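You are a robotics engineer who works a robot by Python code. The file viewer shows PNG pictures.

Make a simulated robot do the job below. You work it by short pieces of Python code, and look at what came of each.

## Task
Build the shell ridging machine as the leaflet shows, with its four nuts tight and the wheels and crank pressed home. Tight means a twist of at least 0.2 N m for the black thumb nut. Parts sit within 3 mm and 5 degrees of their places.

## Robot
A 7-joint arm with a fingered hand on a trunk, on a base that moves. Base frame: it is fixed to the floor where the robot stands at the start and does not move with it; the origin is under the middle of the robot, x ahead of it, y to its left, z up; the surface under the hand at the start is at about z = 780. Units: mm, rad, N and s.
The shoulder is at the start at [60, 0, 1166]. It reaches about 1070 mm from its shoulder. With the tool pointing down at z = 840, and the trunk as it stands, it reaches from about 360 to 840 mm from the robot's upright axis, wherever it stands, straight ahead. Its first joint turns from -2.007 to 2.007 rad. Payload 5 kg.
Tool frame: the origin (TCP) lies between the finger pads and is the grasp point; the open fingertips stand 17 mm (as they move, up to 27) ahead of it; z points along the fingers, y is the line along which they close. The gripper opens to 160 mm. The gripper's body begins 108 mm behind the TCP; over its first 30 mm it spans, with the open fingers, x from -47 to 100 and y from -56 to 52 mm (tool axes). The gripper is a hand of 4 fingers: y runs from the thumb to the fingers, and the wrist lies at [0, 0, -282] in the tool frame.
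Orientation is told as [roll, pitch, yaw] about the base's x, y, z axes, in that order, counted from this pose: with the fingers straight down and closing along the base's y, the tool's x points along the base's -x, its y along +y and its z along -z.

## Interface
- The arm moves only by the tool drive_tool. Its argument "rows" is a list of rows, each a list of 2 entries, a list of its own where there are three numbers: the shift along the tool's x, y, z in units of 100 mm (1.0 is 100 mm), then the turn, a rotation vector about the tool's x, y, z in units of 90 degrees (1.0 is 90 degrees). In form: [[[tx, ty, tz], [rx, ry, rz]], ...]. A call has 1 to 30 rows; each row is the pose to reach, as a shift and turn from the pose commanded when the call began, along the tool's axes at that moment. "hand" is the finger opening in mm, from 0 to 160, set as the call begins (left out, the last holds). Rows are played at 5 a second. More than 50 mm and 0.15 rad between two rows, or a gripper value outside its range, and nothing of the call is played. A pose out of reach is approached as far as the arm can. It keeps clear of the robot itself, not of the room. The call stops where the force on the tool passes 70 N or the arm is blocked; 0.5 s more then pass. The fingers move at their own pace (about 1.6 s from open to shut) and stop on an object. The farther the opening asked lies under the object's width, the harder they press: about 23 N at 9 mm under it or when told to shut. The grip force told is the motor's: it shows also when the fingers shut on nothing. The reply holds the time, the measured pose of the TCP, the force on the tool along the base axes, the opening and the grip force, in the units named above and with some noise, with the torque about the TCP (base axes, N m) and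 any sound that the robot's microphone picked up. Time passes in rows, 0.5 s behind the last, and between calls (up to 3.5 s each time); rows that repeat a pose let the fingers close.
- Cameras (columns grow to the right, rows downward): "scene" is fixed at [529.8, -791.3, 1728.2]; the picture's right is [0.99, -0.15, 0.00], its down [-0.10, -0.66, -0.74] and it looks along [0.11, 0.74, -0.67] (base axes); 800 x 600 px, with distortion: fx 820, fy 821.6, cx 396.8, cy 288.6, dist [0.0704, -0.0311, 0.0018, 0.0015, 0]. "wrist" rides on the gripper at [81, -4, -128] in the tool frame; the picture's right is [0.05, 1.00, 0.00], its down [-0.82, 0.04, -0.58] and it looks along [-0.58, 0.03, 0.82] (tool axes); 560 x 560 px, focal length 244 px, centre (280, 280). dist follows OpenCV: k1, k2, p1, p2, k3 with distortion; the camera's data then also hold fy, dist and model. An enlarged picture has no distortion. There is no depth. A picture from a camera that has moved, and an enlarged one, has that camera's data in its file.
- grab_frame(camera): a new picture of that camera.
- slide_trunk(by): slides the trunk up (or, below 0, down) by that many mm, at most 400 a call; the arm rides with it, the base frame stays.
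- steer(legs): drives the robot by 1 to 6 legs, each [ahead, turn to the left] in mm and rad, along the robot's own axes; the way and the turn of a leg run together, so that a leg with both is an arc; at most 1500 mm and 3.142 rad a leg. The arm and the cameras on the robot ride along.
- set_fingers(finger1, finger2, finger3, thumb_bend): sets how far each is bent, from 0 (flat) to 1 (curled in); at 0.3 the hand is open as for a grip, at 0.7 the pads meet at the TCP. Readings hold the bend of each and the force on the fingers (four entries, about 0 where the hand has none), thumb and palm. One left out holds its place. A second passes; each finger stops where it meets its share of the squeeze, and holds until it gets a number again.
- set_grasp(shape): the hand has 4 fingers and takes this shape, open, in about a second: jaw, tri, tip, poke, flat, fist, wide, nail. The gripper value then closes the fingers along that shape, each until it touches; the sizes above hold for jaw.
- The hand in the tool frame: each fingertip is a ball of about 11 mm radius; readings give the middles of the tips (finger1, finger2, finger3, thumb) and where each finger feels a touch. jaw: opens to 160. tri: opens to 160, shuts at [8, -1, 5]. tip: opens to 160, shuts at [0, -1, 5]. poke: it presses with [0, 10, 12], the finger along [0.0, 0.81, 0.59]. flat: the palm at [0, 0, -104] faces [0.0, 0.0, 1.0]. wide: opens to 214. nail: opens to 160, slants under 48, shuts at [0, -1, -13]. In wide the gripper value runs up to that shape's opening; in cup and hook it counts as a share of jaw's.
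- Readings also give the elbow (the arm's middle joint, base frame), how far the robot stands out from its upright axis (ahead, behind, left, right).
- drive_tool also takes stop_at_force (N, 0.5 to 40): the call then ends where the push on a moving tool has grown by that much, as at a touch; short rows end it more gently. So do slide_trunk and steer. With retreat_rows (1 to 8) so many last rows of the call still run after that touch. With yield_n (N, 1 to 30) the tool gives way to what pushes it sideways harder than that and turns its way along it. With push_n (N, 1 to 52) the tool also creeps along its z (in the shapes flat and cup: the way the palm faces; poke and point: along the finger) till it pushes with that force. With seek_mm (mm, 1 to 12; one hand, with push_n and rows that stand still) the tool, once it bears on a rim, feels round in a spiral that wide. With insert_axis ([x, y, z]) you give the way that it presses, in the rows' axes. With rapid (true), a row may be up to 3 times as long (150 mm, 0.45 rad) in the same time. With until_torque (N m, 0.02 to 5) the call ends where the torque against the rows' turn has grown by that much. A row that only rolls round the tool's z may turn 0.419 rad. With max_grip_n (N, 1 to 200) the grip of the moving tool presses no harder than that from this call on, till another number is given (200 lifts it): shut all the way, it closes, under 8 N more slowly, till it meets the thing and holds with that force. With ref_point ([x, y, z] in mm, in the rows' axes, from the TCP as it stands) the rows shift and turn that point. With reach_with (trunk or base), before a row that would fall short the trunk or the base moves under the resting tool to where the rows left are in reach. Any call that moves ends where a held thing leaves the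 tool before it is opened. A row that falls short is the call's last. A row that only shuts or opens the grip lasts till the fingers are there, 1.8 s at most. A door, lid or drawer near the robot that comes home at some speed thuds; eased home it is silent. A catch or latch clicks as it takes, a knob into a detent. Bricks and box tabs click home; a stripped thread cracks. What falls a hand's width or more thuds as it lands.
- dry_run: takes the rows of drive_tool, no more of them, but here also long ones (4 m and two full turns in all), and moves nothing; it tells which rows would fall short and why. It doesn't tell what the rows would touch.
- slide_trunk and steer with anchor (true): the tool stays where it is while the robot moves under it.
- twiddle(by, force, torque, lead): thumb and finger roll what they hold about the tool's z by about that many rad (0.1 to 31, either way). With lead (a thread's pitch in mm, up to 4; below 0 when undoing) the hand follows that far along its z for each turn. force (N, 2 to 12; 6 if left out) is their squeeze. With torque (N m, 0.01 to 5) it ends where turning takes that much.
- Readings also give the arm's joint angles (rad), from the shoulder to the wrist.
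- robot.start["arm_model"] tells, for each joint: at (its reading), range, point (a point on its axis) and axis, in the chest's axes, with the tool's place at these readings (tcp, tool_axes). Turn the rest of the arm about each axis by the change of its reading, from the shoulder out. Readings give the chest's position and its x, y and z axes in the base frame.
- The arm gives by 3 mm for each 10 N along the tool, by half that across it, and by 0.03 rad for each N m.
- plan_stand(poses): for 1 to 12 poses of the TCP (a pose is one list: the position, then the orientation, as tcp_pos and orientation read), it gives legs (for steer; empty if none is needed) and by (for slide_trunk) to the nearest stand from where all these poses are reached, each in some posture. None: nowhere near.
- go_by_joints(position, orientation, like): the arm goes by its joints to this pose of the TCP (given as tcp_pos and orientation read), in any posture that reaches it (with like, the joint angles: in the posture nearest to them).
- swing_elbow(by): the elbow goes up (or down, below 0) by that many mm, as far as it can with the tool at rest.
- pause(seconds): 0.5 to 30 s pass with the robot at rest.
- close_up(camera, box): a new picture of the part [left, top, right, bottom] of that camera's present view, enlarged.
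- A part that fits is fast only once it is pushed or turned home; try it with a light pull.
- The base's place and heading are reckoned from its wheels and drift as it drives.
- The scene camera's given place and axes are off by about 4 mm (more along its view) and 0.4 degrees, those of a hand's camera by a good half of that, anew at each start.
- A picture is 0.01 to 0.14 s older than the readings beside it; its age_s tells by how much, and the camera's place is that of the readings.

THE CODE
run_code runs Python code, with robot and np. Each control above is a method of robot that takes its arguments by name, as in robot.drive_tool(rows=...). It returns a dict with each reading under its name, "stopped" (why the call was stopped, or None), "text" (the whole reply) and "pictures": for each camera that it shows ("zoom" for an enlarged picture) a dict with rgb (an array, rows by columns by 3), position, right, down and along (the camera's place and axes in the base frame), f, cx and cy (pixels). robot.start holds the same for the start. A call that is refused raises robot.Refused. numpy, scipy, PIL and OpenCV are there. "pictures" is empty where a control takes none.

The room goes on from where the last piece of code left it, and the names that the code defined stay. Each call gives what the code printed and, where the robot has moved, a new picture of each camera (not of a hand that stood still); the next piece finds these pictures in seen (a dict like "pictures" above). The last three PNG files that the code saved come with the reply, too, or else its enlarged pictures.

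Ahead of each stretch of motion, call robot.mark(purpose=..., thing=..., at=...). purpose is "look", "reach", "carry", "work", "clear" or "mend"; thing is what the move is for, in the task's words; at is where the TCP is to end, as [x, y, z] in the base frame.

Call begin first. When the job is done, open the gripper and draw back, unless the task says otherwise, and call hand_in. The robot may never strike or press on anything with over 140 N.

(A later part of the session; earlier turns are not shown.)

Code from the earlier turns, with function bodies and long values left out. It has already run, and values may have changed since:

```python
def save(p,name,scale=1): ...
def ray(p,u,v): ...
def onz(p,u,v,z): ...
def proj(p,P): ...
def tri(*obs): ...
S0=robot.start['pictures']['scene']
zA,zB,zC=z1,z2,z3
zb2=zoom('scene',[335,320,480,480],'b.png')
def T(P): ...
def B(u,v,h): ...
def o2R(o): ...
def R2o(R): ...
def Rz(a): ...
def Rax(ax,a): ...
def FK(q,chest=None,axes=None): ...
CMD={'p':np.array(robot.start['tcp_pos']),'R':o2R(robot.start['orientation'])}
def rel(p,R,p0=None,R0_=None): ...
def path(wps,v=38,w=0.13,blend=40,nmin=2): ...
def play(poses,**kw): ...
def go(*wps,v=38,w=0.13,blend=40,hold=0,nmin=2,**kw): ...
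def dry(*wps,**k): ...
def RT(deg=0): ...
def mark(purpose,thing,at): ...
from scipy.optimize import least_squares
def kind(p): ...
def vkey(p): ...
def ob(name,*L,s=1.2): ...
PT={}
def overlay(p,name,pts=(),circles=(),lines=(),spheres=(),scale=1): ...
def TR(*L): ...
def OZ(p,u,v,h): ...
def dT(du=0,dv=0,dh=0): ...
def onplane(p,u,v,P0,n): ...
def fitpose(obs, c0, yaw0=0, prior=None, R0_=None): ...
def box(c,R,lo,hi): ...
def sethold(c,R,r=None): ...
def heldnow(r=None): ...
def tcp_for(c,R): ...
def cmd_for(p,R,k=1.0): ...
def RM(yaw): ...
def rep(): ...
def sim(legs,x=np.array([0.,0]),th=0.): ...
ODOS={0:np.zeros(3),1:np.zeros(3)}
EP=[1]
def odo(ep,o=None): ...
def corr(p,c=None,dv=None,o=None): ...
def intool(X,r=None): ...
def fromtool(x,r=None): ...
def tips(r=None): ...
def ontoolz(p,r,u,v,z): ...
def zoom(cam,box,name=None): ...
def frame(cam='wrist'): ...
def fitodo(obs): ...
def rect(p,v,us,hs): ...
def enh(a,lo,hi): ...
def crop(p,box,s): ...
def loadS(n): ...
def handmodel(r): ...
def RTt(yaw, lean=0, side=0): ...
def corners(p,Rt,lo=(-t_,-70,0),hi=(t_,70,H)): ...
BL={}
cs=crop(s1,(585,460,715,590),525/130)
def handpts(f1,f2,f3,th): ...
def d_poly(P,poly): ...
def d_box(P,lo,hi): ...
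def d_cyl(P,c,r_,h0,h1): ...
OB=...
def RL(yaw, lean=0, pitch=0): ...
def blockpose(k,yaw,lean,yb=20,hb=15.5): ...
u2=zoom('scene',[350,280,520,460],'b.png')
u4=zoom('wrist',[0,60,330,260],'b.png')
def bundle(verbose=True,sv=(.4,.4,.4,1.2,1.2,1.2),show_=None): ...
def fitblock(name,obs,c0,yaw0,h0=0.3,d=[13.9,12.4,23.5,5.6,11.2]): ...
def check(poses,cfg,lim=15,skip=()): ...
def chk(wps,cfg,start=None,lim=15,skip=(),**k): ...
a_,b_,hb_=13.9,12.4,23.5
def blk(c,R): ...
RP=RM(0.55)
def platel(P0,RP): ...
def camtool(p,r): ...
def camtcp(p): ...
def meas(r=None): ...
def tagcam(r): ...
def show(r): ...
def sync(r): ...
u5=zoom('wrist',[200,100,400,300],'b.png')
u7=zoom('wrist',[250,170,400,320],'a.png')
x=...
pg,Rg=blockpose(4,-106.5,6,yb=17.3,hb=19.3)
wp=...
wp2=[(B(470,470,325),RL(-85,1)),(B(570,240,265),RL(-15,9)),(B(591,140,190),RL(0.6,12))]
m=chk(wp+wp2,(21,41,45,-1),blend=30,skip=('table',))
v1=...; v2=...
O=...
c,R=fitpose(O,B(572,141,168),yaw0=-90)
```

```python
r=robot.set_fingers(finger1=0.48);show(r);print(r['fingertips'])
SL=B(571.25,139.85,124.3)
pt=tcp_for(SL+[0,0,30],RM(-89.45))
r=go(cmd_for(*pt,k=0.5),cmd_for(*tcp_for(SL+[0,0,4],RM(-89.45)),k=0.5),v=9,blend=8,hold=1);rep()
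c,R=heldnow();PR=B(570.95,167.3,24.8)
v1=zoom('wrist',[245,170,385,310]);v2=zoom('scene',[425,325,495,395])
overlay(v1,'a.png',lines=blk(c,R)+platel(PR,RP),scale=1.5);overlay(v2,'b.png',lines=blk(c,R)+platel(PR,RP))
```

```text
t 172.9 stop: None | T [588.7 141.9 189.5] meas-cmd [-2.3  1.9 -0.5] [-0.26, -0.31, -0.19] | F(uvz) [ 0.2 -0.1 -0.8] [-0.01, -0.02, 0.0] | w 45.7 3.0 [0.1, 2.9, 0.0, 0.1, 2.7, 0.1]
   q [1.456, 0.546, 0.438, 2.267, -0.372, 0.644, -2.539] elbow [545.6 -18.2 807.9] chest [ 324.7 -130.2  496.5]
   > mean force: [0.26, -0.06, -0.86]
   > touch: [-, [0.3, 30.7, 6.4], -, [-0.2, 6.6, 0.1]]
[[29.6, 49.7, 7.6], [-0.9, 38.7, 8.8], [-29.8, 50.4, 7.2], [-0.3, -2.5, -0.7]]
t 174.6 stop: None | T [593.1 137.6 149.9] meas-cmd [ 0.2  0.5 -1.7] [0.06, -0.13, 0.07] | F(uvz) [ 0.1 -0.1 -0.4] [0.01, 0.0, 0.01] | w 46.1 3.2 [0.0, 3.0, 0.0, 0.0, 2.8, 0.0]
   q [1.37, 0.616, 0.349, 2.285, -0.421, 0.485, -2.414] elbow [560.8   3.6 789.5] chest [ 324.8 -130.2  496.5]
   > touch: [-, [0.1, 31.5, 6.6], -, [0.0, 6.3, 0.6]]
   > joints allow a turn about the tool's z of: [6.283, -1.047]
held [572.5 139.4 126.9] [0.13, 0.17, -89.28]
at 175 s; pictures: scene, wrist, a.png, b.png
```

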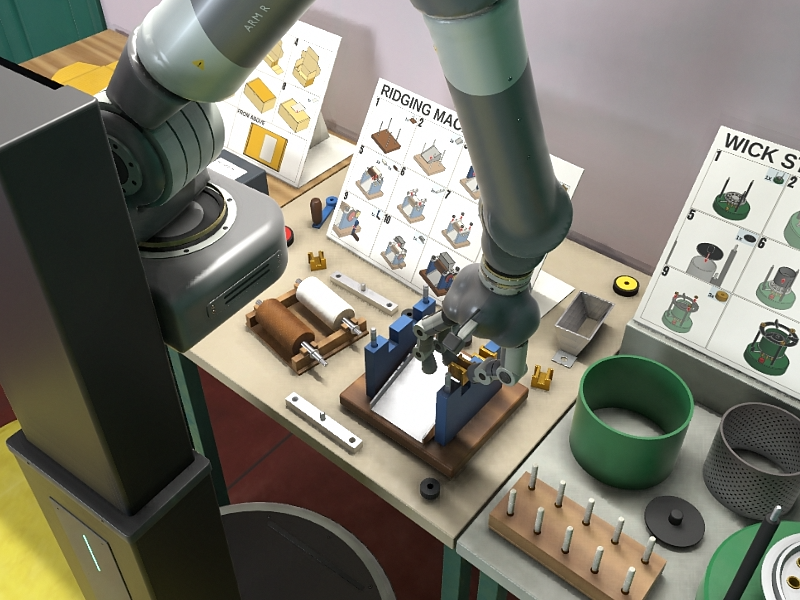

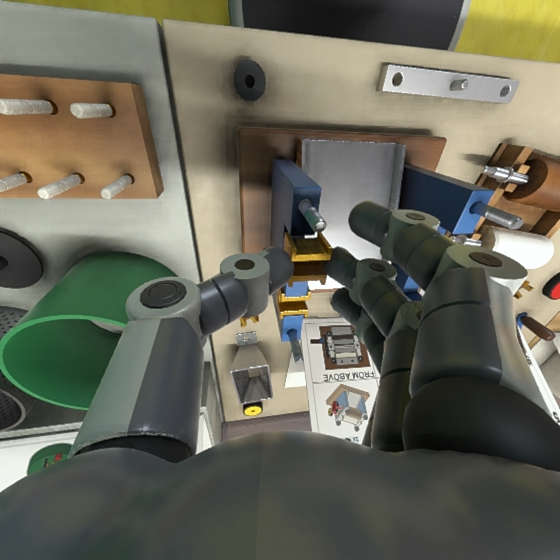

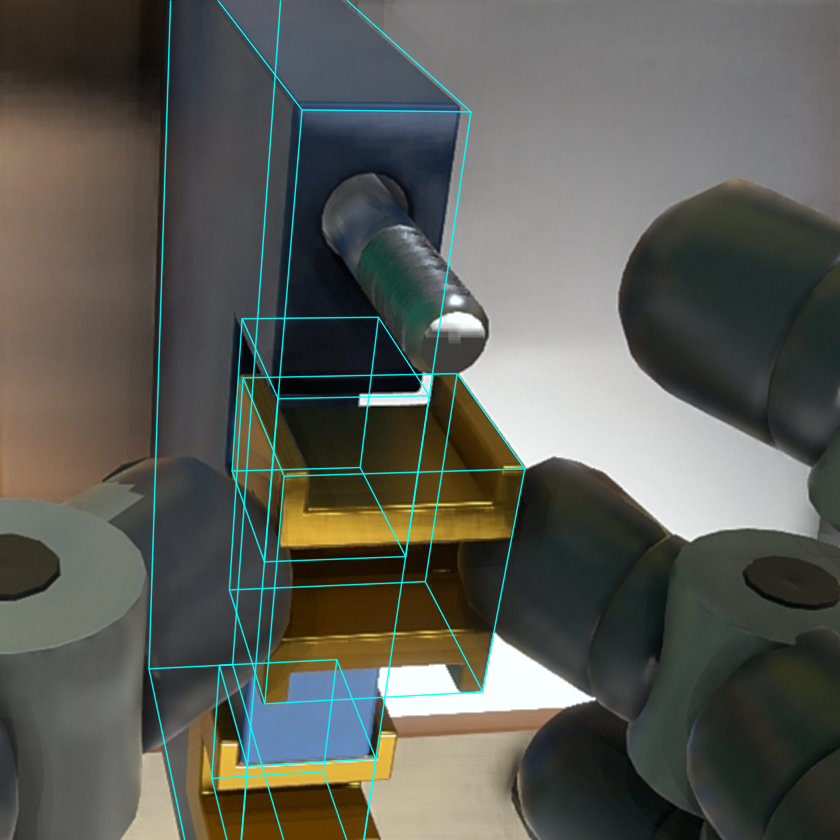

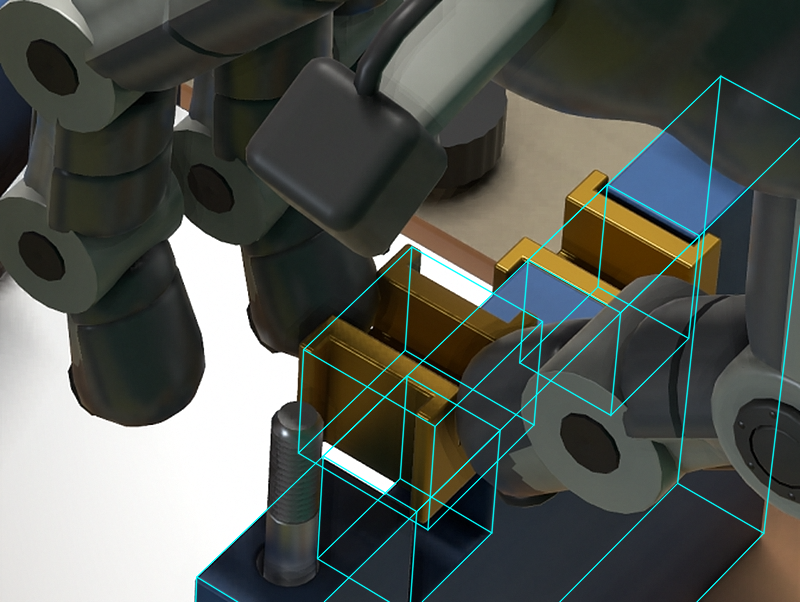

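```python
r=go((dT(-0.5,0.2,0),None),(dT(-0.5,0.2,-28),None),v=3,blend=0.5,stop_at_force=2.5);rep();print(r['fingertips'])
c,R=heldnow()
v1=zoom('wrist',[245,170,385,310]);v2=zoom('scene',[425,335,495,405])
overlay(v1,'a.png',lines=blk(c,R),scale=1.2);save(v2,'b.png')
```

```text
t 177.0 stop: stopped in row 9: the force on the tool changed by as much as was asked; the commanded pose now lies on the row's line, as far along as the tool got | T [592.8 138.  131.1] meas-cmd [0. 0. 0.] [0.0, 0.0, 0.0] | F(uvz) [-0.2  1.4 -1.2] [-0.03, -0.0, -0.04] | w 46.1 3.2 [0.0, 3.3, 0.0, 0.0, 2.7, 0.0]
   q [1.344, 0.667, 0.318, 2.276, -0.433, 0.435, -2.379] elbow [572.3  13.4 777.1] chest [ 324.8 -130.   496.4]
   > touch: [-, [1.8, 31.9, 6.9], -, [1.1, 8.3, 1.0]]
   > joints allow a turn about the tool's z of: [6.283, -1.047]
held [572.2 139.8 108.2] [0.11, 0.23, -89.36]
[[30.3, 50.1, 6.2], [-0.9, 38.7, 8.8], [-30.5, 51.0, 8.0], [0.3, -2.1, -1.6]]
at 177 s; pictures: scene, wrist, a.png, b.png
```

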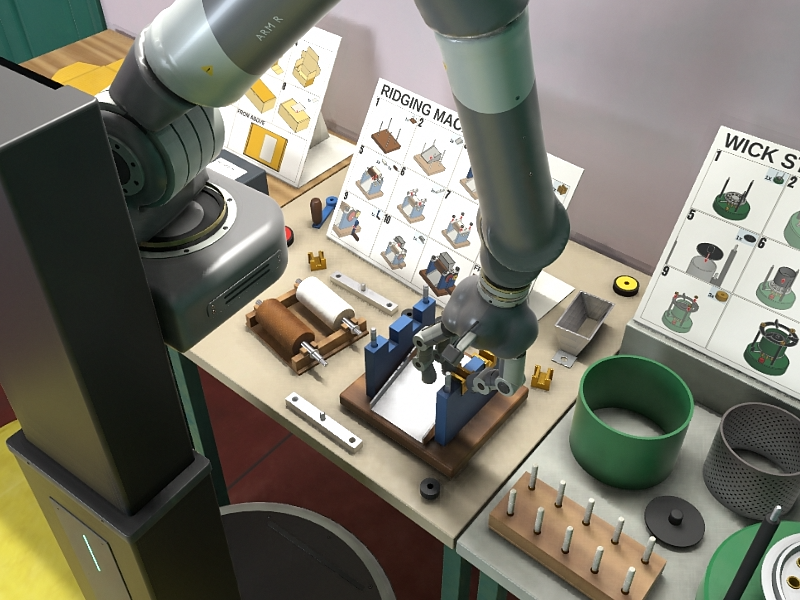

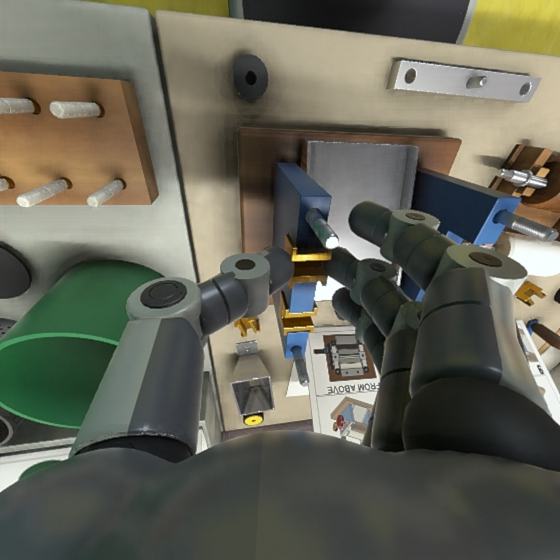

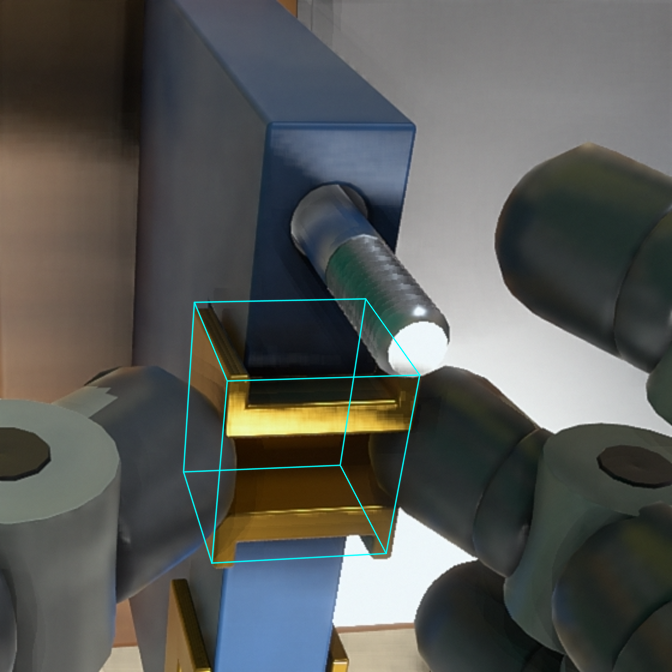

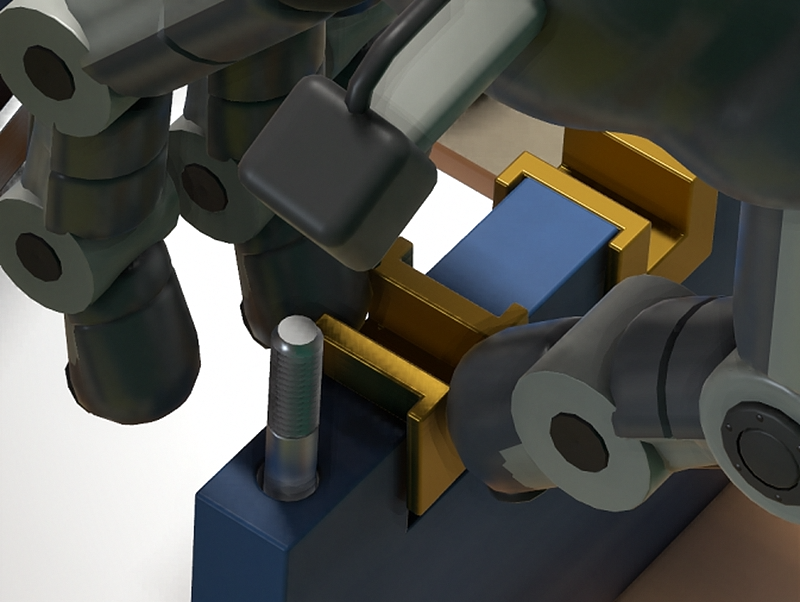

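```python
r=go((dT(-0.2,0.2,-9),None),v=3,stop_at_force=4.5);rep();print(r['fingertips'])
v2=zoom('scene',[425,335,495,405],'b.png')
```

```text
t 178.5 stop: None | T [592.  138.3 122.8] meas-cmd [-0.6  0.1  0.7] [-0.01, 0.01, 0.05] | F(uvz) [-0.5  1.7 -0.7] [-0.0, 0.01, -0.03] | w 45.6 2.9 [0.1, 3.3, 0.1, 0.1, 2.5, 0.0]
   q [1.332, 0.689, 0.305, 2.267, -0.438, 0.417, -2.368] elbow [578.7  18.  772.6] chest [ 324.7 -130.1  496.4]
   > touch: [-, [2.1, 31.8, 6.8], -, [0.9, 7.9, 0.6]]
   > joints allow a turn about the tool's z of: [6.283, -1.222]
held [571.4 140.1  99.8] [0.1, 0.22, -89.31]
[[30.3, 50.1, 6.2], [-0.9, 38.7, 8.8], [-30.5, 51.0, 8.0], [0.3, -2.1, -1.6]]
at 178 s; pictures: scene, wrist, b.png
```

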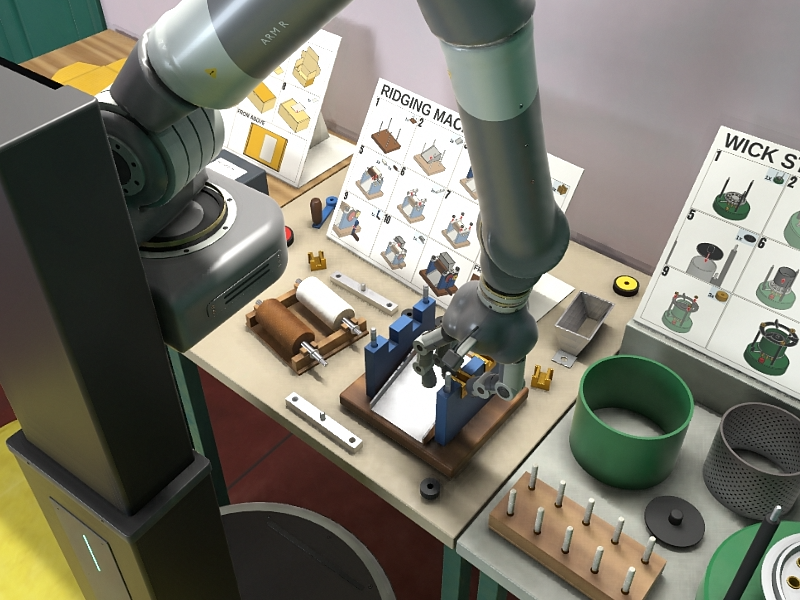

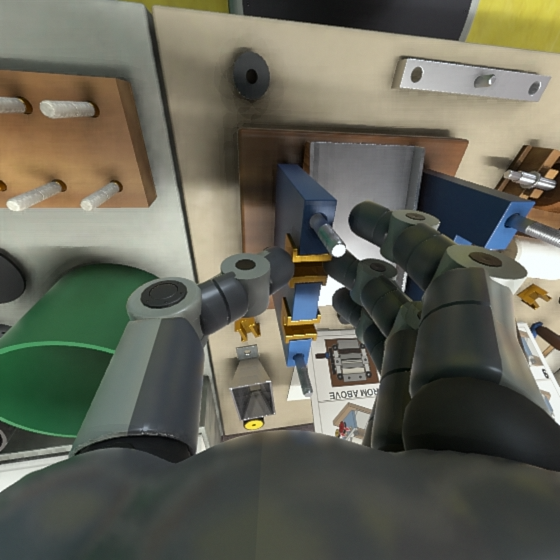

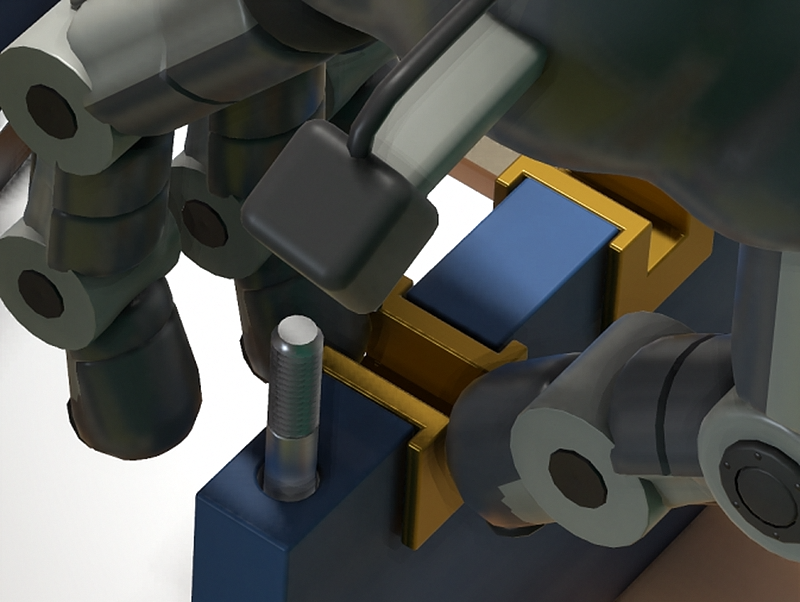

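```python
BL[2]=fitblock('b2',[((-1,-1,1),cs,69,240),((1,-1,1),cs,388,318),((-1,-1,0),cs,40,418),((1,-1,0),cs,355,497),((-1,1,1),cs,127,43),((1,1,1),cs,443,116),((-.5,-1,1),cs,160,262),((.5,-1,1),cs,292,295)],(612,300),15)
print('base corners',OZ(u2,714,367,23),OZ(u2,79,388,23),OZ(zb2,567,562,23),OZ(zb2,444,22,23))
print('hopper',[OZ(zC,u,v,57) for u,v in [(321,333),(433,378),(513,265),(404,224)]],[OZ(zC,u,v,2) for u,v in [(313,443),(371,468)]])
pg,Rg=blockpose(2,-69,0,yb=-1,hb=19)
up=(dT(0,0,70),None)
wp=[(B(610,270,175),RL(-55,0)),(pg+[0,0,55],Rg)]
OB['base']=lambda P:d_box(P,(402,72,0),(607,260,24.5))
chk(wp,(35,35,35,-37),start=(up[0],CMD['R']),blend=40);chk([(pg,Rg)],(35,35,35,-37),start=wp[-1])
```

```text
b2 [608.4 301.7  21.3] 3.0
base corners [611.1 259.7  23. ] [405.2  70.5  23. ] [610.3  74.4  23. ] [402.3 259.7  23. ]
hopper [array([582.1, 367.7,  57. ]), array([639.5, 375.8,  57. ]), array([629.2, 470.7,  57. ]), array([571.6, 462.4,  57. ])] [array([595.7, 351.2,   2. ]), array([626.4, 355.1,   2. ])]
clear: {'rodBR': (11.8, 'f1', [605.0, 231.0, 180.0]), 'hopper': (12.5, 'f3', [608.0, 303.0, 77.0])}
clear: {'hopper': (-11.5, 'f3', [608.0, 303.0, 22.0]), 'rodBR': (8.1, 'palm', [608.0, 303.0, 49.0]), 'base': (3.7, 'thumb', [608.0, 303.0, 23.0]), 'table': (5.2, 'f1', [608.0, 303.0, 22.0]), 'plateR': (5.0, 'palm', [608.0, 303.0, 22.0]), 'pot': (10.5, 'palm', [608.0, 303.0, 22.0])}
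at 178 s; pictures: none, as the robot has not moved
```

```python
hp=zoom('wrist',[205,300,315,440],'a.png')
hs_=zoom('scene',[520,280,630,400],'b.png')
```

```text
at 178 s; pictures: a.png, b.png
```

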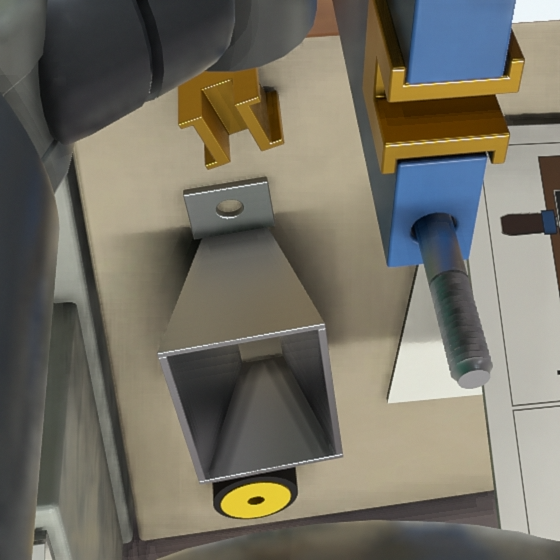

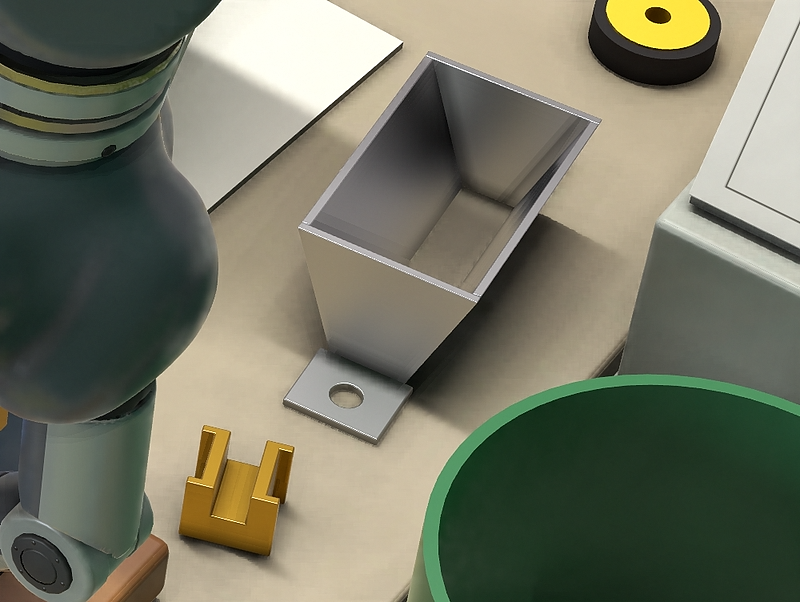

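```python
HP={}
for n,L in dict(FL=((hp,325,325),(hs_,298,227)),FR=((hp,159,354),(hs_,476,299)),BR=((hp,202,483),(hs_,602,121)),BL=((hp,343,456),(hs_,429,51)),hole=((hp,229,208),(hs_,346,395)),flL=((hp,268,178),(hs_,284,401)),flR=((hp,184,191),(hs_,377,440))).items():
    X,e=TR(*L);HP[n]=T(X);print(n,T(X),e)
print('back hole',OZ(u4,421,392,2),OZ(u5,0,0,2)*0,'foot',OZ(hs_,328,348,2),OZ(hs_,411,388,2))
# pot rim
Wn=frame()
for h in (110,120,130,140):
    A=np.array([OZ(S0,u,v,h)[:2] for u,v in [(579,393),(635,356),(693,400),(640,438),(598,366),(600,425),(678,427),(675,369)]]);c_=least_squares(lambda x:np.linalg.norm(A-x[:2],axis=1)-x[2],[770,270,85]).x
    print(h,c_,'wrist rim r',[round(np.linalg.norm(OZ(Wn,u,v,h)[:2]-c_[:2])) for u,v in [(0,345),(60,343),(0,421),(70,437)]])
```

```text
FL [577.7 376.3  48.5] [0.65, 0.65]
FR [635.9 385.   47.5] [0.27, 0.27]
BR [624.6 481.9  46.5] [0.93, 0.93]
BL [565.9 474.   47.4] [0.35, 0.35]
hole [609.  365.2   2.7] [0.24, 0.24]
flL [593.9 354.   -0.9] [0.4, 0.4]
flR [625.4 357.4  -0.4] [0.06, 0.06]
back hole [594.5 489.6   2. ] [0. 0. 0.] foot [593.7 379.4   2. ] [622.8 381.2   2. ]
110 [759.1 274.3  71.9] wrist rim r [75, 72, 70, 70]
120 [761.8 265.3  71.1] wrist rim r [74, 77, 50, 54]
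130 [764.6 256.3  70.2] wrist rim r [75, 83, 31, 41]
140 [767.4 247.3  69.3] wrist rim r [80, 91, 13, 35]
at 178 s; pictures: none, as the robot has not moved
```

```python
def d_obox(P,c,yaw,lo,hi):
    Q=(P-np.array(c))@Rz(np.radians(yaw));return d_box(Q,lo,hi)
OB['hopper']=lambda P:d_obox(P,(601.3,429,0),6.8,(-29.5,-49.5,0),(29.5,49.5,48))
OB['pot']=lambda P:d_cyl(P,(759,273),73,0,113)
OB['base']=lambda P:d_obox(P,(507,166,0),0.55,(-104,-94,0),(104,94,24.5))
pg,Rg=blockpose(2,-69,0,yb=-1,hb=20);print(T(pg))
wp=[(B(612,275,178),RL(-55,0)),(pg+[0,0,50],Rg)]
m1_=chk(wp,(31,31,31,-33),start=(up[0],CMD['R']),blend=40);m2_=chk([(pg,Rg)],(31,31,31,-33),start=wp[-1])
if min(m1_,m2_)>0.5:
    mark('clear','brass block',up[0])
    r=robot.set_fingers(finger2=0.51,thumb_bend=0.70);show(r);print(r['fingertips'])
    assert r['finger forces'][1]<0.6
    r=go(up,v=25,max_grip_n=20)
    mark('reach','brass block',pg)
    r=go(*wp,v=35,w=0.145,blend=40,hand=41);print(r['fingertips'])
    u7=zoom('wrist',[210,130,370,290],'a.png');v2=zoom('scene',[425,300,585,420],'b.png')
```

```text
[608.  302.6  23. ]
clear: {'rodBR': (12.4, 'f1', [606.0, 236.0, 182.0])}
clear: {'rodBR': (8.1, 'palm', [608.0, 303.0, 50.0]), 'base': (1.2, 'thumb', [608.0, 303.0, 23.0]), 'hopper': (7.7, 'f3', [608.0, 303.0, 23.0]), 'table': (6.2, 'f1', [608.0, 303.0, 23.0]), 'plateR': (6.0, 'palm', [608.0, 303.0, 23.0])}
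t 179.3 stop: None | T [592.2 137.1 122. ] meas-cmd [-0.4 -1.1 -0.2] [0.04, -0.05, 0.12] | F(uvz) [-0.4  0.1  0.2] [-0.01, -0.03, -0.02] | w 60.4 0.2 [0.0, 0.1, 0.0, 0.0, 0.0, 0.0]
   q [1.333, 0.691, 0.305, 2.269, -0.44, 0.414, -2.368] elbow [578.7  18.  772.6] chest [ 324.7 -130.3  496.5]
   > mean force: [-0.07, 0.43, -0.14]
[[30.2, 54.5, 5.9], [0.5, 50.4, 6.9], [-30.5, 51.0, 8.0], [0.5, -13.7, 4.3]]
t 180.8 stop: None | T [589.9 137.1 192.4] meas-cmd [-2.6 -1.1  0.2] [-0.01, -0.14, 0.13] | F(uvz) [-0.3 -0.5  0.5] [0.03, 0.02, -0.05] | w 59.2 0.1 [0.1, 0.0, 0.1, 0.0, 0.1, 0.0]
   q [1.435, 0.504, 0.424, 2.307, -0.394, 0.593, -2.48] elbow [532.5 -18.8 817.3] chest [ 324.8 -130.2  496.4]
   > joints allow a turn about the tool's z of: [6.283, -1.047]
t 183.6 stop: None | T [607.6 304.8  73.7] meas-cmd [-0.4  2.2  0.7] [-0.31, -0.13, 0.25] | F(uvz) [-0.3 -0.   0. ] [0.0, 0.0, 0.0] | w 40.8 0.0 [0.0, 0.0, 0.0, 0.0, 0.0, 0.1]
   q [0.73, 0.869, 0.003, 1.944, -0.11, 0.379, -1.107] elbow [516.3 176.1 717.1] chest [ 324.3 -129.9  496.5]
   > joints allow a turn about the tool's z of: [5.411, -2.618]
[[29.4, 30.9, 5.8], [0.9, 31.1, 5.7], [-31.0, 30.6, 6.2], [0.4, -32.9, 3.8]]
at 184 s; pictures: scene, wrist, a.png, b.png
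```

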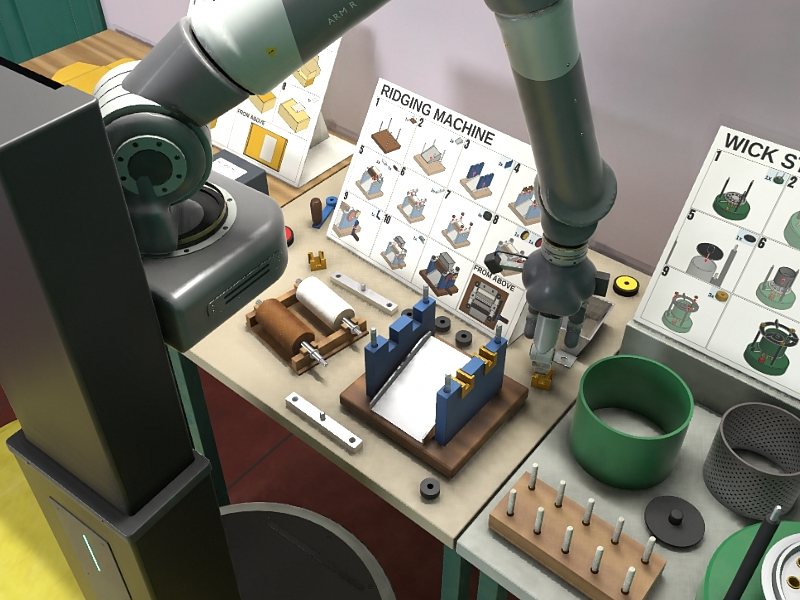

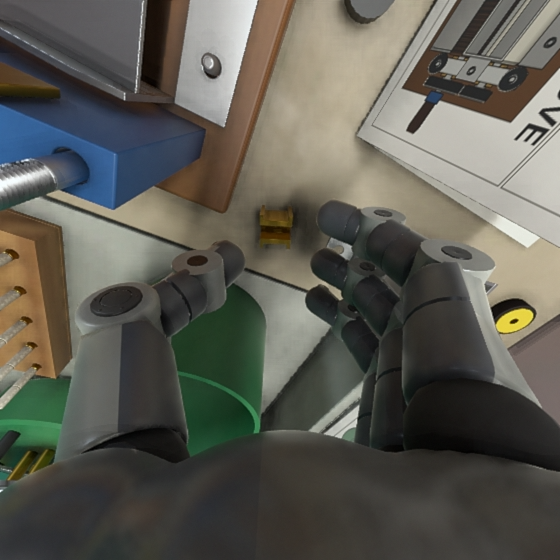

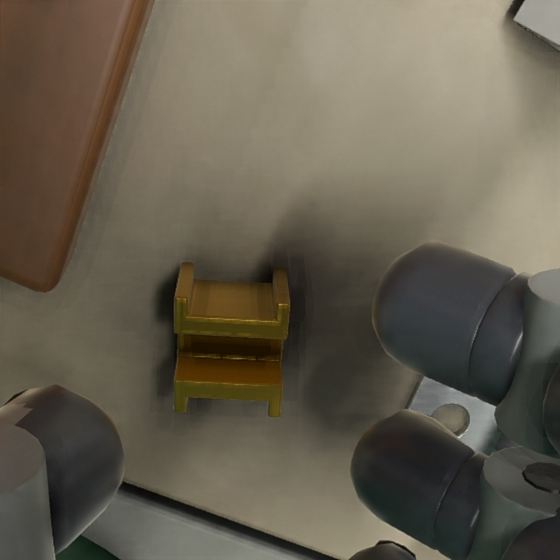

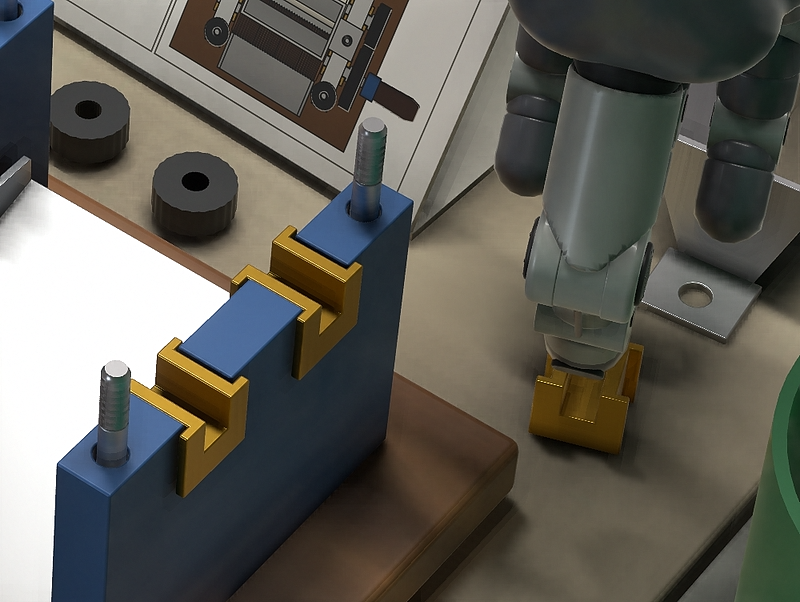

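```python
x=fitblock('b2',[((-1,-1,1),u7,174,297),((-1,1,1),u7,291,306),((1,-1,1),u7,173,412),((1,1,1),u7,281,418),((-1,-1,0),u7,181,262),((-1,1,0),u7,288,267),((.5,-1,1),u7,174,380),((.5,1,1),u7,283,386)],(608,301),21)
BL[2]=x;print('base corner',OZ(u7,52,292,20))
pg,Rg=blockpose(2,x[2]-90,0,yb=-2,hb=19.5);print(T(pg))
r=go(cmd_for(pg,Rg,0.7),v=7,stop_at_force=4,max_grip_n=14)
print([T(t) for t in tips()],intool(B(x[0],x[1],17)))
if not r['stopped']:
    r=robot.set_fingers(finger2=0.70,thumb_bend=0.70);show(r);print(r['fingertips'],r['bend'])
    u9=zoom('wrist',[220,190,340,310],'a.png')
```

```text
b2 [608.8 303.   20.9] 2.2
base corner [611.6 261.9  20. ]
[608.1 304.8  22.5]
t 186.3 stop: None | T [606.4 303.1  22.9] meas-cmd [-2.  -0.2  0.9] [-0.39, -0.02, 0.15] | F(uvz) [1.  1.9 0.9] [-0.06, -0.03, 0.02] | w 40.5 0.1 [0.0, 0.0, 0.1, 0.1, 2.1, 0.1]
   q [0.742, 0.991, 0.012, 1.892, -0.094, 0.298, -1.082] elbow [534.  191.3 677.2] chest [ 324.7 -130.1  496.5]
   > touch: [-, -, -, [10.6, -39.8, -2.8]]
   > joints allow a turn about the tool's z of: [5.411, -2.793]
[array([567.9, 321.4,  17.1]), array([594.4, 331.8,  17.1]), array([624.4, 342.7,  16.6]), array([617.7, 272.2,  19.2])] [-2.2 -1.   5.9]
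t 187.6 stop: None | T [607.2 302.   21.5] meas-cmd [-1.2 -1.4 -0.5] [-0.28, 0.12, 0.1] | F(uvz) [ 0.2 -0.3  0.5] [-0.02, 0.01, 0.01] | w 49.8 0.8 [0.0, 1.1, 0.1, 0.1, 1.0, 0.1]
   q [0.742, 0.991, 0.012, 1.894, -0.093, 0.297, -1.08] elbow [535.6 191.4 676. ] chest [ 324.6 -130.2  496.5]
   > mean force: [1.03, -0.12, 0.31]
   > touch: [-, [-0.3, 9.6, 10.5], -, [1.0, -14.5, 9.7]]
[[29.4, 30.9, 5.8], [0.0, 19.2, 7.8], [-31.0, 30.6, 6.2], [0.4, -26.1, 8.2]] [0.6, 0.65, 0.6, 0.66]
at 188 s; pictures: scene, wrist, a.png
```

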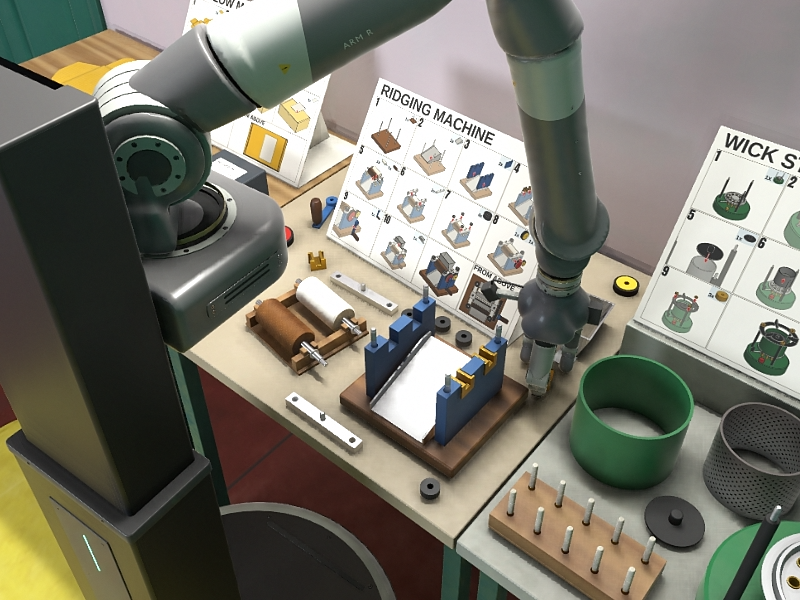

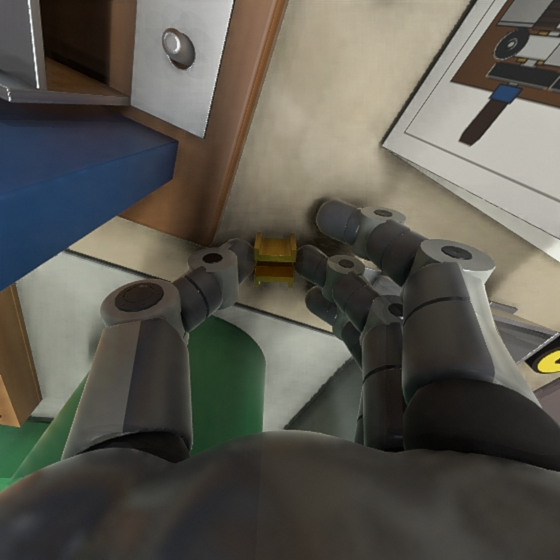

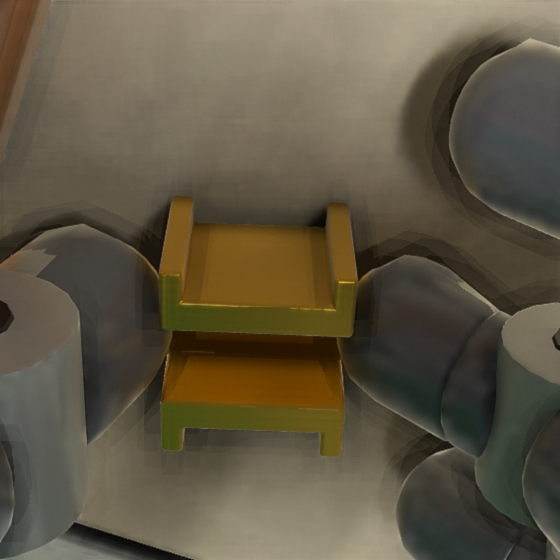

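```python
r=robot.set_fingers(finger2=0.72,thumb_bend=0.72);show(r);print(r['fingertips'],r['bend'])
assert r['finger forces'][1]>3
mark('carry','brass block',B(442,194,122))
r=go((dT(1,1,45),None),(B(608,300,215),None),v=30,blend=10)
assert r['finger forces'][1]>2.5
r=robot.steer(legs=[[-150,0]])
ODOS[2]=ODOS[1].copy();EP[0]=2;sync(r);show(r);print(r['robot x, y, heading'])
wp=[(B(520,185,215),RL(-30)),(B(441,193,190),RL(0.6))]
dry(*wp,v=35,w=0.14)
r=go(*wp,v=35,w=0.14,hold=1)
Wn=frame();v1=zoom('wrist',[200,110,400,310],'a.png');v2=zoom('scene',[360,225,480,345],'b.png');v3=zoom('wrist',[0,0,560,250],'c.png')
```

```text
t 188.5 stop: None | T [607.5 301.7  22.1] meas-cmd [-0.8 -1.6  0.1] [-0.19, 0.1, 0.1] | F(uvz) [0.9 0.8 2. ] [0.0, 0.0, 0.01] | w 44.8 8.3 [0.1, 8.9, 0.1, 0.0, 7.6, 0.0]
   q [0.744, 0.99, 0.014, 1.895, -0.093, 0.295, -1.082] elbow [535.6 191.4 676. ] chest [ 324.6 -130.2  496.5]
   > mean force: [0.05, -0.28, 1.03]
   > touch: [-, [1.0, 13.3, 12.3], -, [0.5, -10.7, 8.5]]
[[29.4, 30.9, 5.8], [0.4, 21.4, 9.1], [-31.0, 30.6, 6.2], [0.1, -21.0, 6.0]] [0.6, 0.64, 0.6, 0.67]
t 190.8 stop: None | T [606.6 298.2 215.6] meas-cmd [-1.4 -1.8  0.6] [-0.28, 0.12, -0.05] | F(uvz) [ 0.4 -0.3 -1.3] [-0.02, 0.03, -0.01] | w 44.8 8.3 [0.0, 7.7, 0.0, 0.0, 7.2, 0.0]
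   q [0.735, 0.543, -0.003, 2.028, -0.155, 0.66, -1.21] elbow [465.8 108.6 804.4] chest [ 324.8 -130.   496.4]
   > touch: [-, [1.8, 13.4, 10.4], -, [1.1, -11.2, 9.2]]
   > joints allow a turn about the tool's z of: [5.934, -2.443]
t 192.7 stop: None | T [618.5 146.3 216.3] meas-cmd [0. 0. 0.] [0.0, 0.0, 0.0] | F(uvz) [-1.3 -1.3 -0.9] [0.0, -0.01, 0.0] | w 44.8 6.9 [0.0, 7.7, 0.1, 0.1, 7.1, 0.1]
   q [0.726, 0.553, -0.007, 2.016, -0.159, 0.667, -1.203] elbow [475.6 -40.7 805.5] chest [ 336.7 -288.4  498.7]
   > touch: [-, [2.0, 14.1, 10.3], -, [0.0, -11.1, 8.4]]
[244.9, -166.3, 0.789]
11 every row is in reach

t 196.1 stop: None | T [440.  194.6 190. ] meas-cmd [-1.   1.6 -0. ] [0.06, -0.01, 0.01] | F(uvz) [ 0.6  0.  -1.2] [-0.04, 0.02, -0.03] | w 44.8 7.4 [0.1, 7.6, 0.0, 0.0, 7.1, 0.0]
   q [0.572, 0.572, 0.265, 2.131, -0.456, 0.55, -1.709] elbow [435.1 -12.9 802.7] chest [ 336.3 -288.1  498.7]
   > touch: [-, [2.1, 14.1, 10.1], -, [2.4, -10.8, 9.6]]
   > joints allow a turn about the tool's z of: [6.283, -1.745]
at 196 s; pictures: scene, wrist, a.png, b.png, c.png
```

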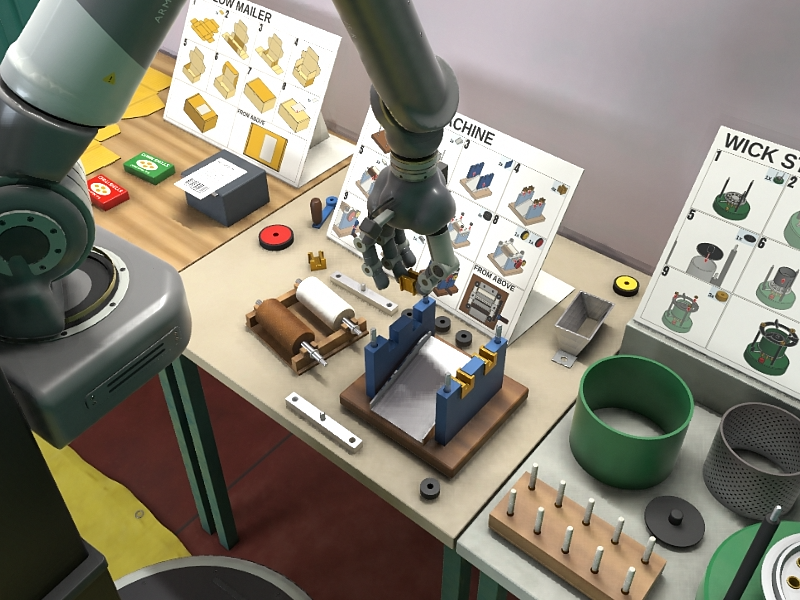

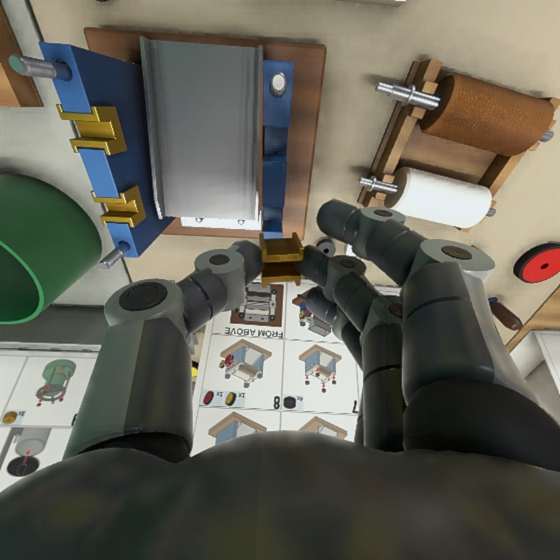

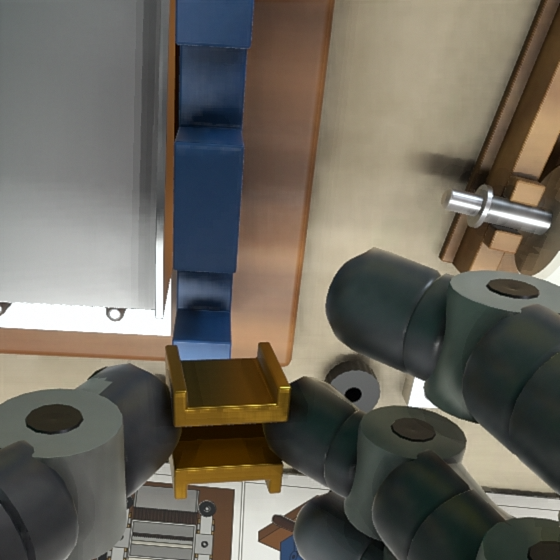

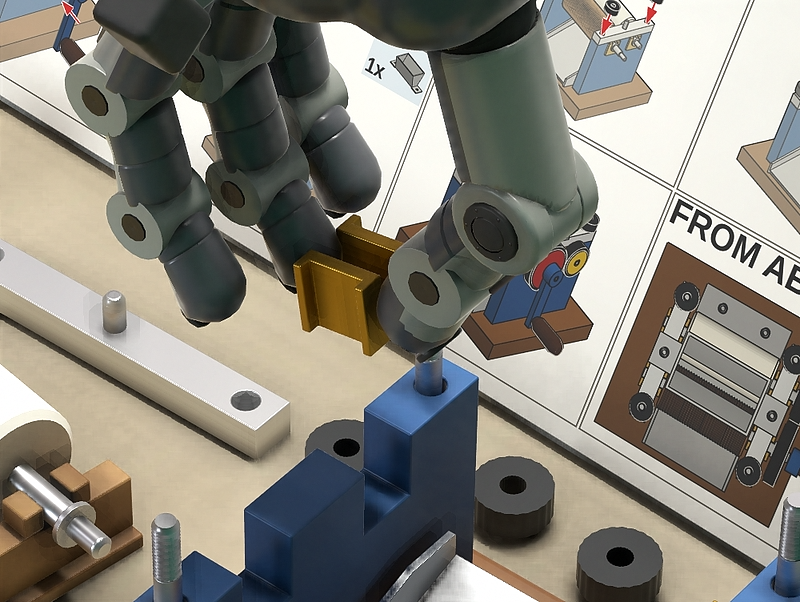

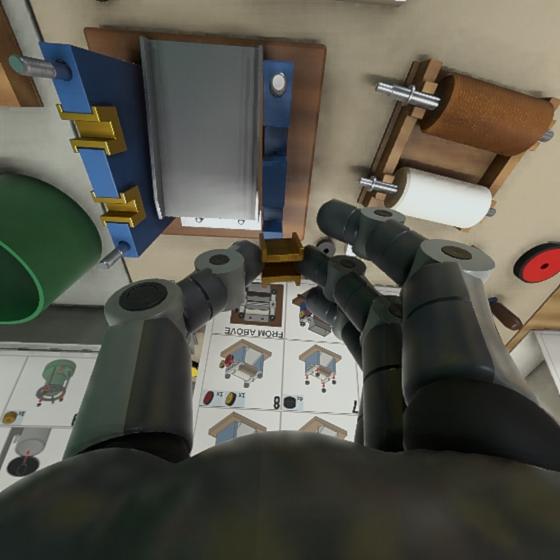

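```python
v3=zoom('wrist',[0,20,300,320],'a.png');v4=zoom('wrist',[260,40,560,340],'b.png');v5=zoom('scene',[350,280,520,440],'c.png')
```

```text
at 196 s; pictures: a.png, b.png, c.png
```

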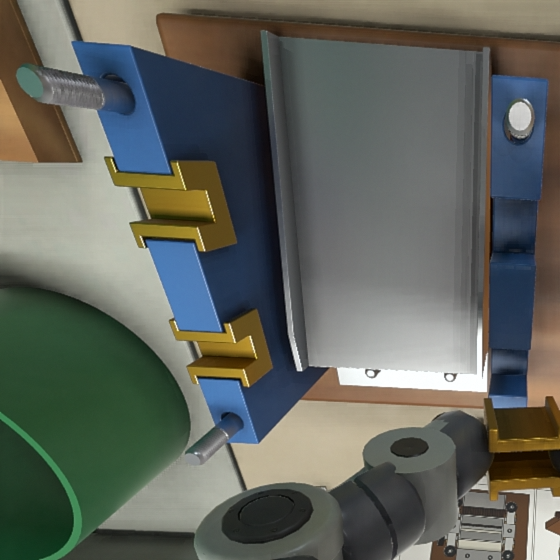

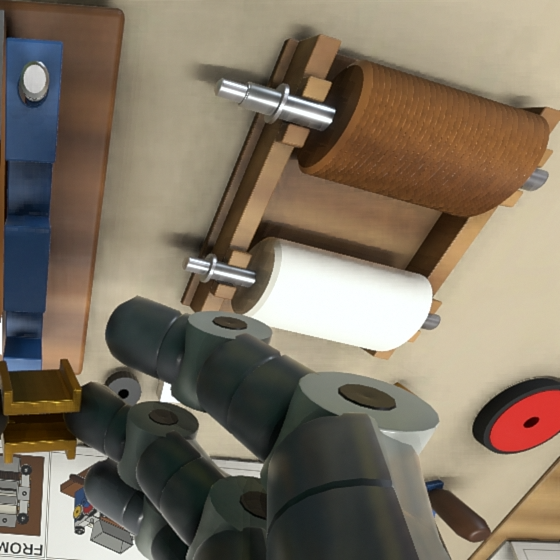

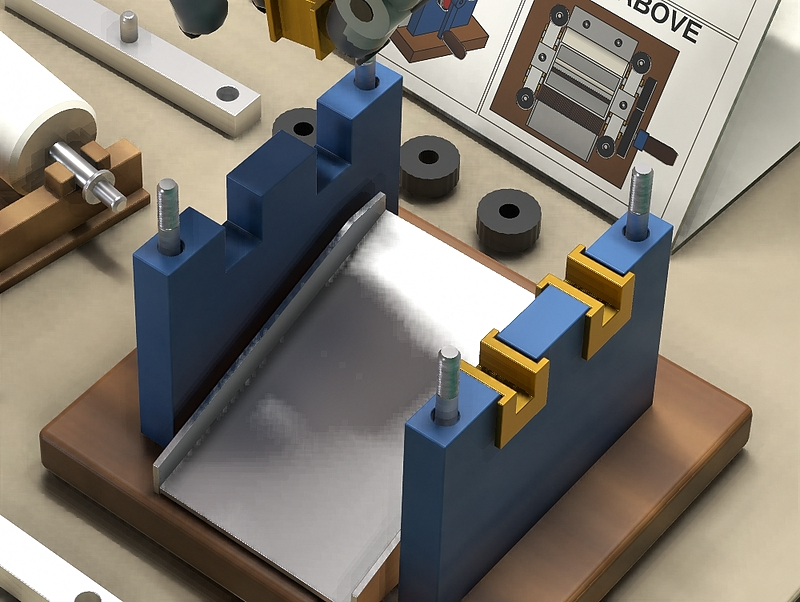

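```python
print('rods by scene',OZ(v5,167,184,157.1),OZ(v5,449,352,157.1),OZ(v5,643,172,157))
PT['rodFL']=B(*OZ(v5,167,184,157.1))
fitodo([('rodFR',v3,29,82),('rodBR',v3,194,459),('rodFL',v3,520,118),('red',v4,529,423),('nut1',v1,353,394),('brownTip',v4,220,88),('whiteTip',v1,446,200)])
O=[((a_,b_,0),v1,166,345),((a_,-b_,0),v1,270,342),((a_,b_,hb_),v1,173,393),((a_,-b_,hb_),v1,291,389),((-a_,b_,hb_),v1,176,499),((-a_,-b_,hb_),v1,281,493),((-5.6,b_,hb_),v1,175,468),((-5.6,-b_,hb_),v1,284,462),
((a_,-b_,0),v2,302,330),((a_,-b_,hb_),v2,293,263),((a_,b_,0),v2,372,357),((-a_,-b_,hb_),v2,356,214),((a_,b_,hb_),v2,363,290)]
c,R=fitpose(O,B(441,194,168),yaw0=-90);sethold(c,R)
print('plate top corners',[OZ(v3,u,v,124.3) for u,v in [(493,75),(548,78),(492,198),(541,199)]],[OZ(v1,u,v,124.3) for u,v in [(173,271),(237,273),(172,345),(230,343)]])
print('scene',[OZ(v2,u,v,124.3) for u,v in [(317,448),(365,473),(364,407),(409,431)]])
```

```text
rods by scene [443.5 107.7 157.1] [571.6 108.6 157.1] [571.5 223.5 157. ]
odo [-10.    5.3   7.9] res [[ 4.7  0.4]
 [-0.1 -2.4]
 [-0.  -0.6]
 [-0.2 -0.6]
 [-0.4 -0.7]
 [-1.2  1.1]
 [-1.1 -0.7]]
fit [438.5 200.1 165.1] rot about U,V,Z deg [-0.25, -7.71, 1.97] res [1.  0.6 1.7 1.1 1.2 1.5 1.  1.4 1.1 1.3 0.3 1.7 1. ]
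plate top corners [array([452.8,  95.8, 124.3]), array([435.4,  95.3, 124.3]), array([452.3, 128.7, 124.3]), array([434.7, 127.9, 124.3])] [array([452.3, 183.4, 124.3]), array([434.1, 182.8, 124.3]), array([452.1, 206.2, 124.3]), array([434.6, 204.4, 124.3])]
scene [array([434.5, 182.5, 124.3]), array([451.8, 183.4, 124.3]), array([433.9, 204.6, 124.3]), array([450.3, 205.1, 124.3])]
at 196 s; pictures: none, as the robot has not moved
```

```python
SL=B(443.1,194.0,124.3)
PL=SL-RP@[0,27.1,99.5]
r=go(cmd_for(*tcp_for(SL+[0,0,28],RM(-89.45)),k=0.5),cmd_for(*tcp_for(SL+[0,0,4],RM(-89.45)),k=0.5),v=9,blend=8,hold=1);rep()
c,R=heldnow()
v1=zoom('wrist',[220,180,350,310]);v2=zoom('scene',[375,275,445,345])
overlay(v1,'a.png',lines=blk(c,R)+platel(PL,RP),scale=1.5);overlay(v2,'b.png',lines=blk(c,R)+platel(PL,RP))
```

```text
t 197.7 stop: None | T [446.8 193.3 152.6] meas-cmd [ 0.   2.8 -0.4] [0.11, -0.23, -0.04] | F(uvz) [-0.8  0.3 -1.3] [0.01, 0.02, 0.0] | w 44.8 7.5 [0.0, 7.7, 0.0, 0.0, 7.2, 0.0]
   q [0.752, 0.693, 0.358, 2.094, -0.368, 0.511, -1.857] elbow [493.4  -6.5 773.5] chest [ 336.6 -288.   498.7]
   > touch: [-, [1.7, 13.7, 10.5], -, [0.5, -11.4, 8.9]]
   > joints allow a turn about the tool's z of: [6.283, -1.571]
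held [443.7 196.  127.9] [0.23, -0.11, -89.49]
at 198 s; pictures: scene, wrist, a.png, b.png
```

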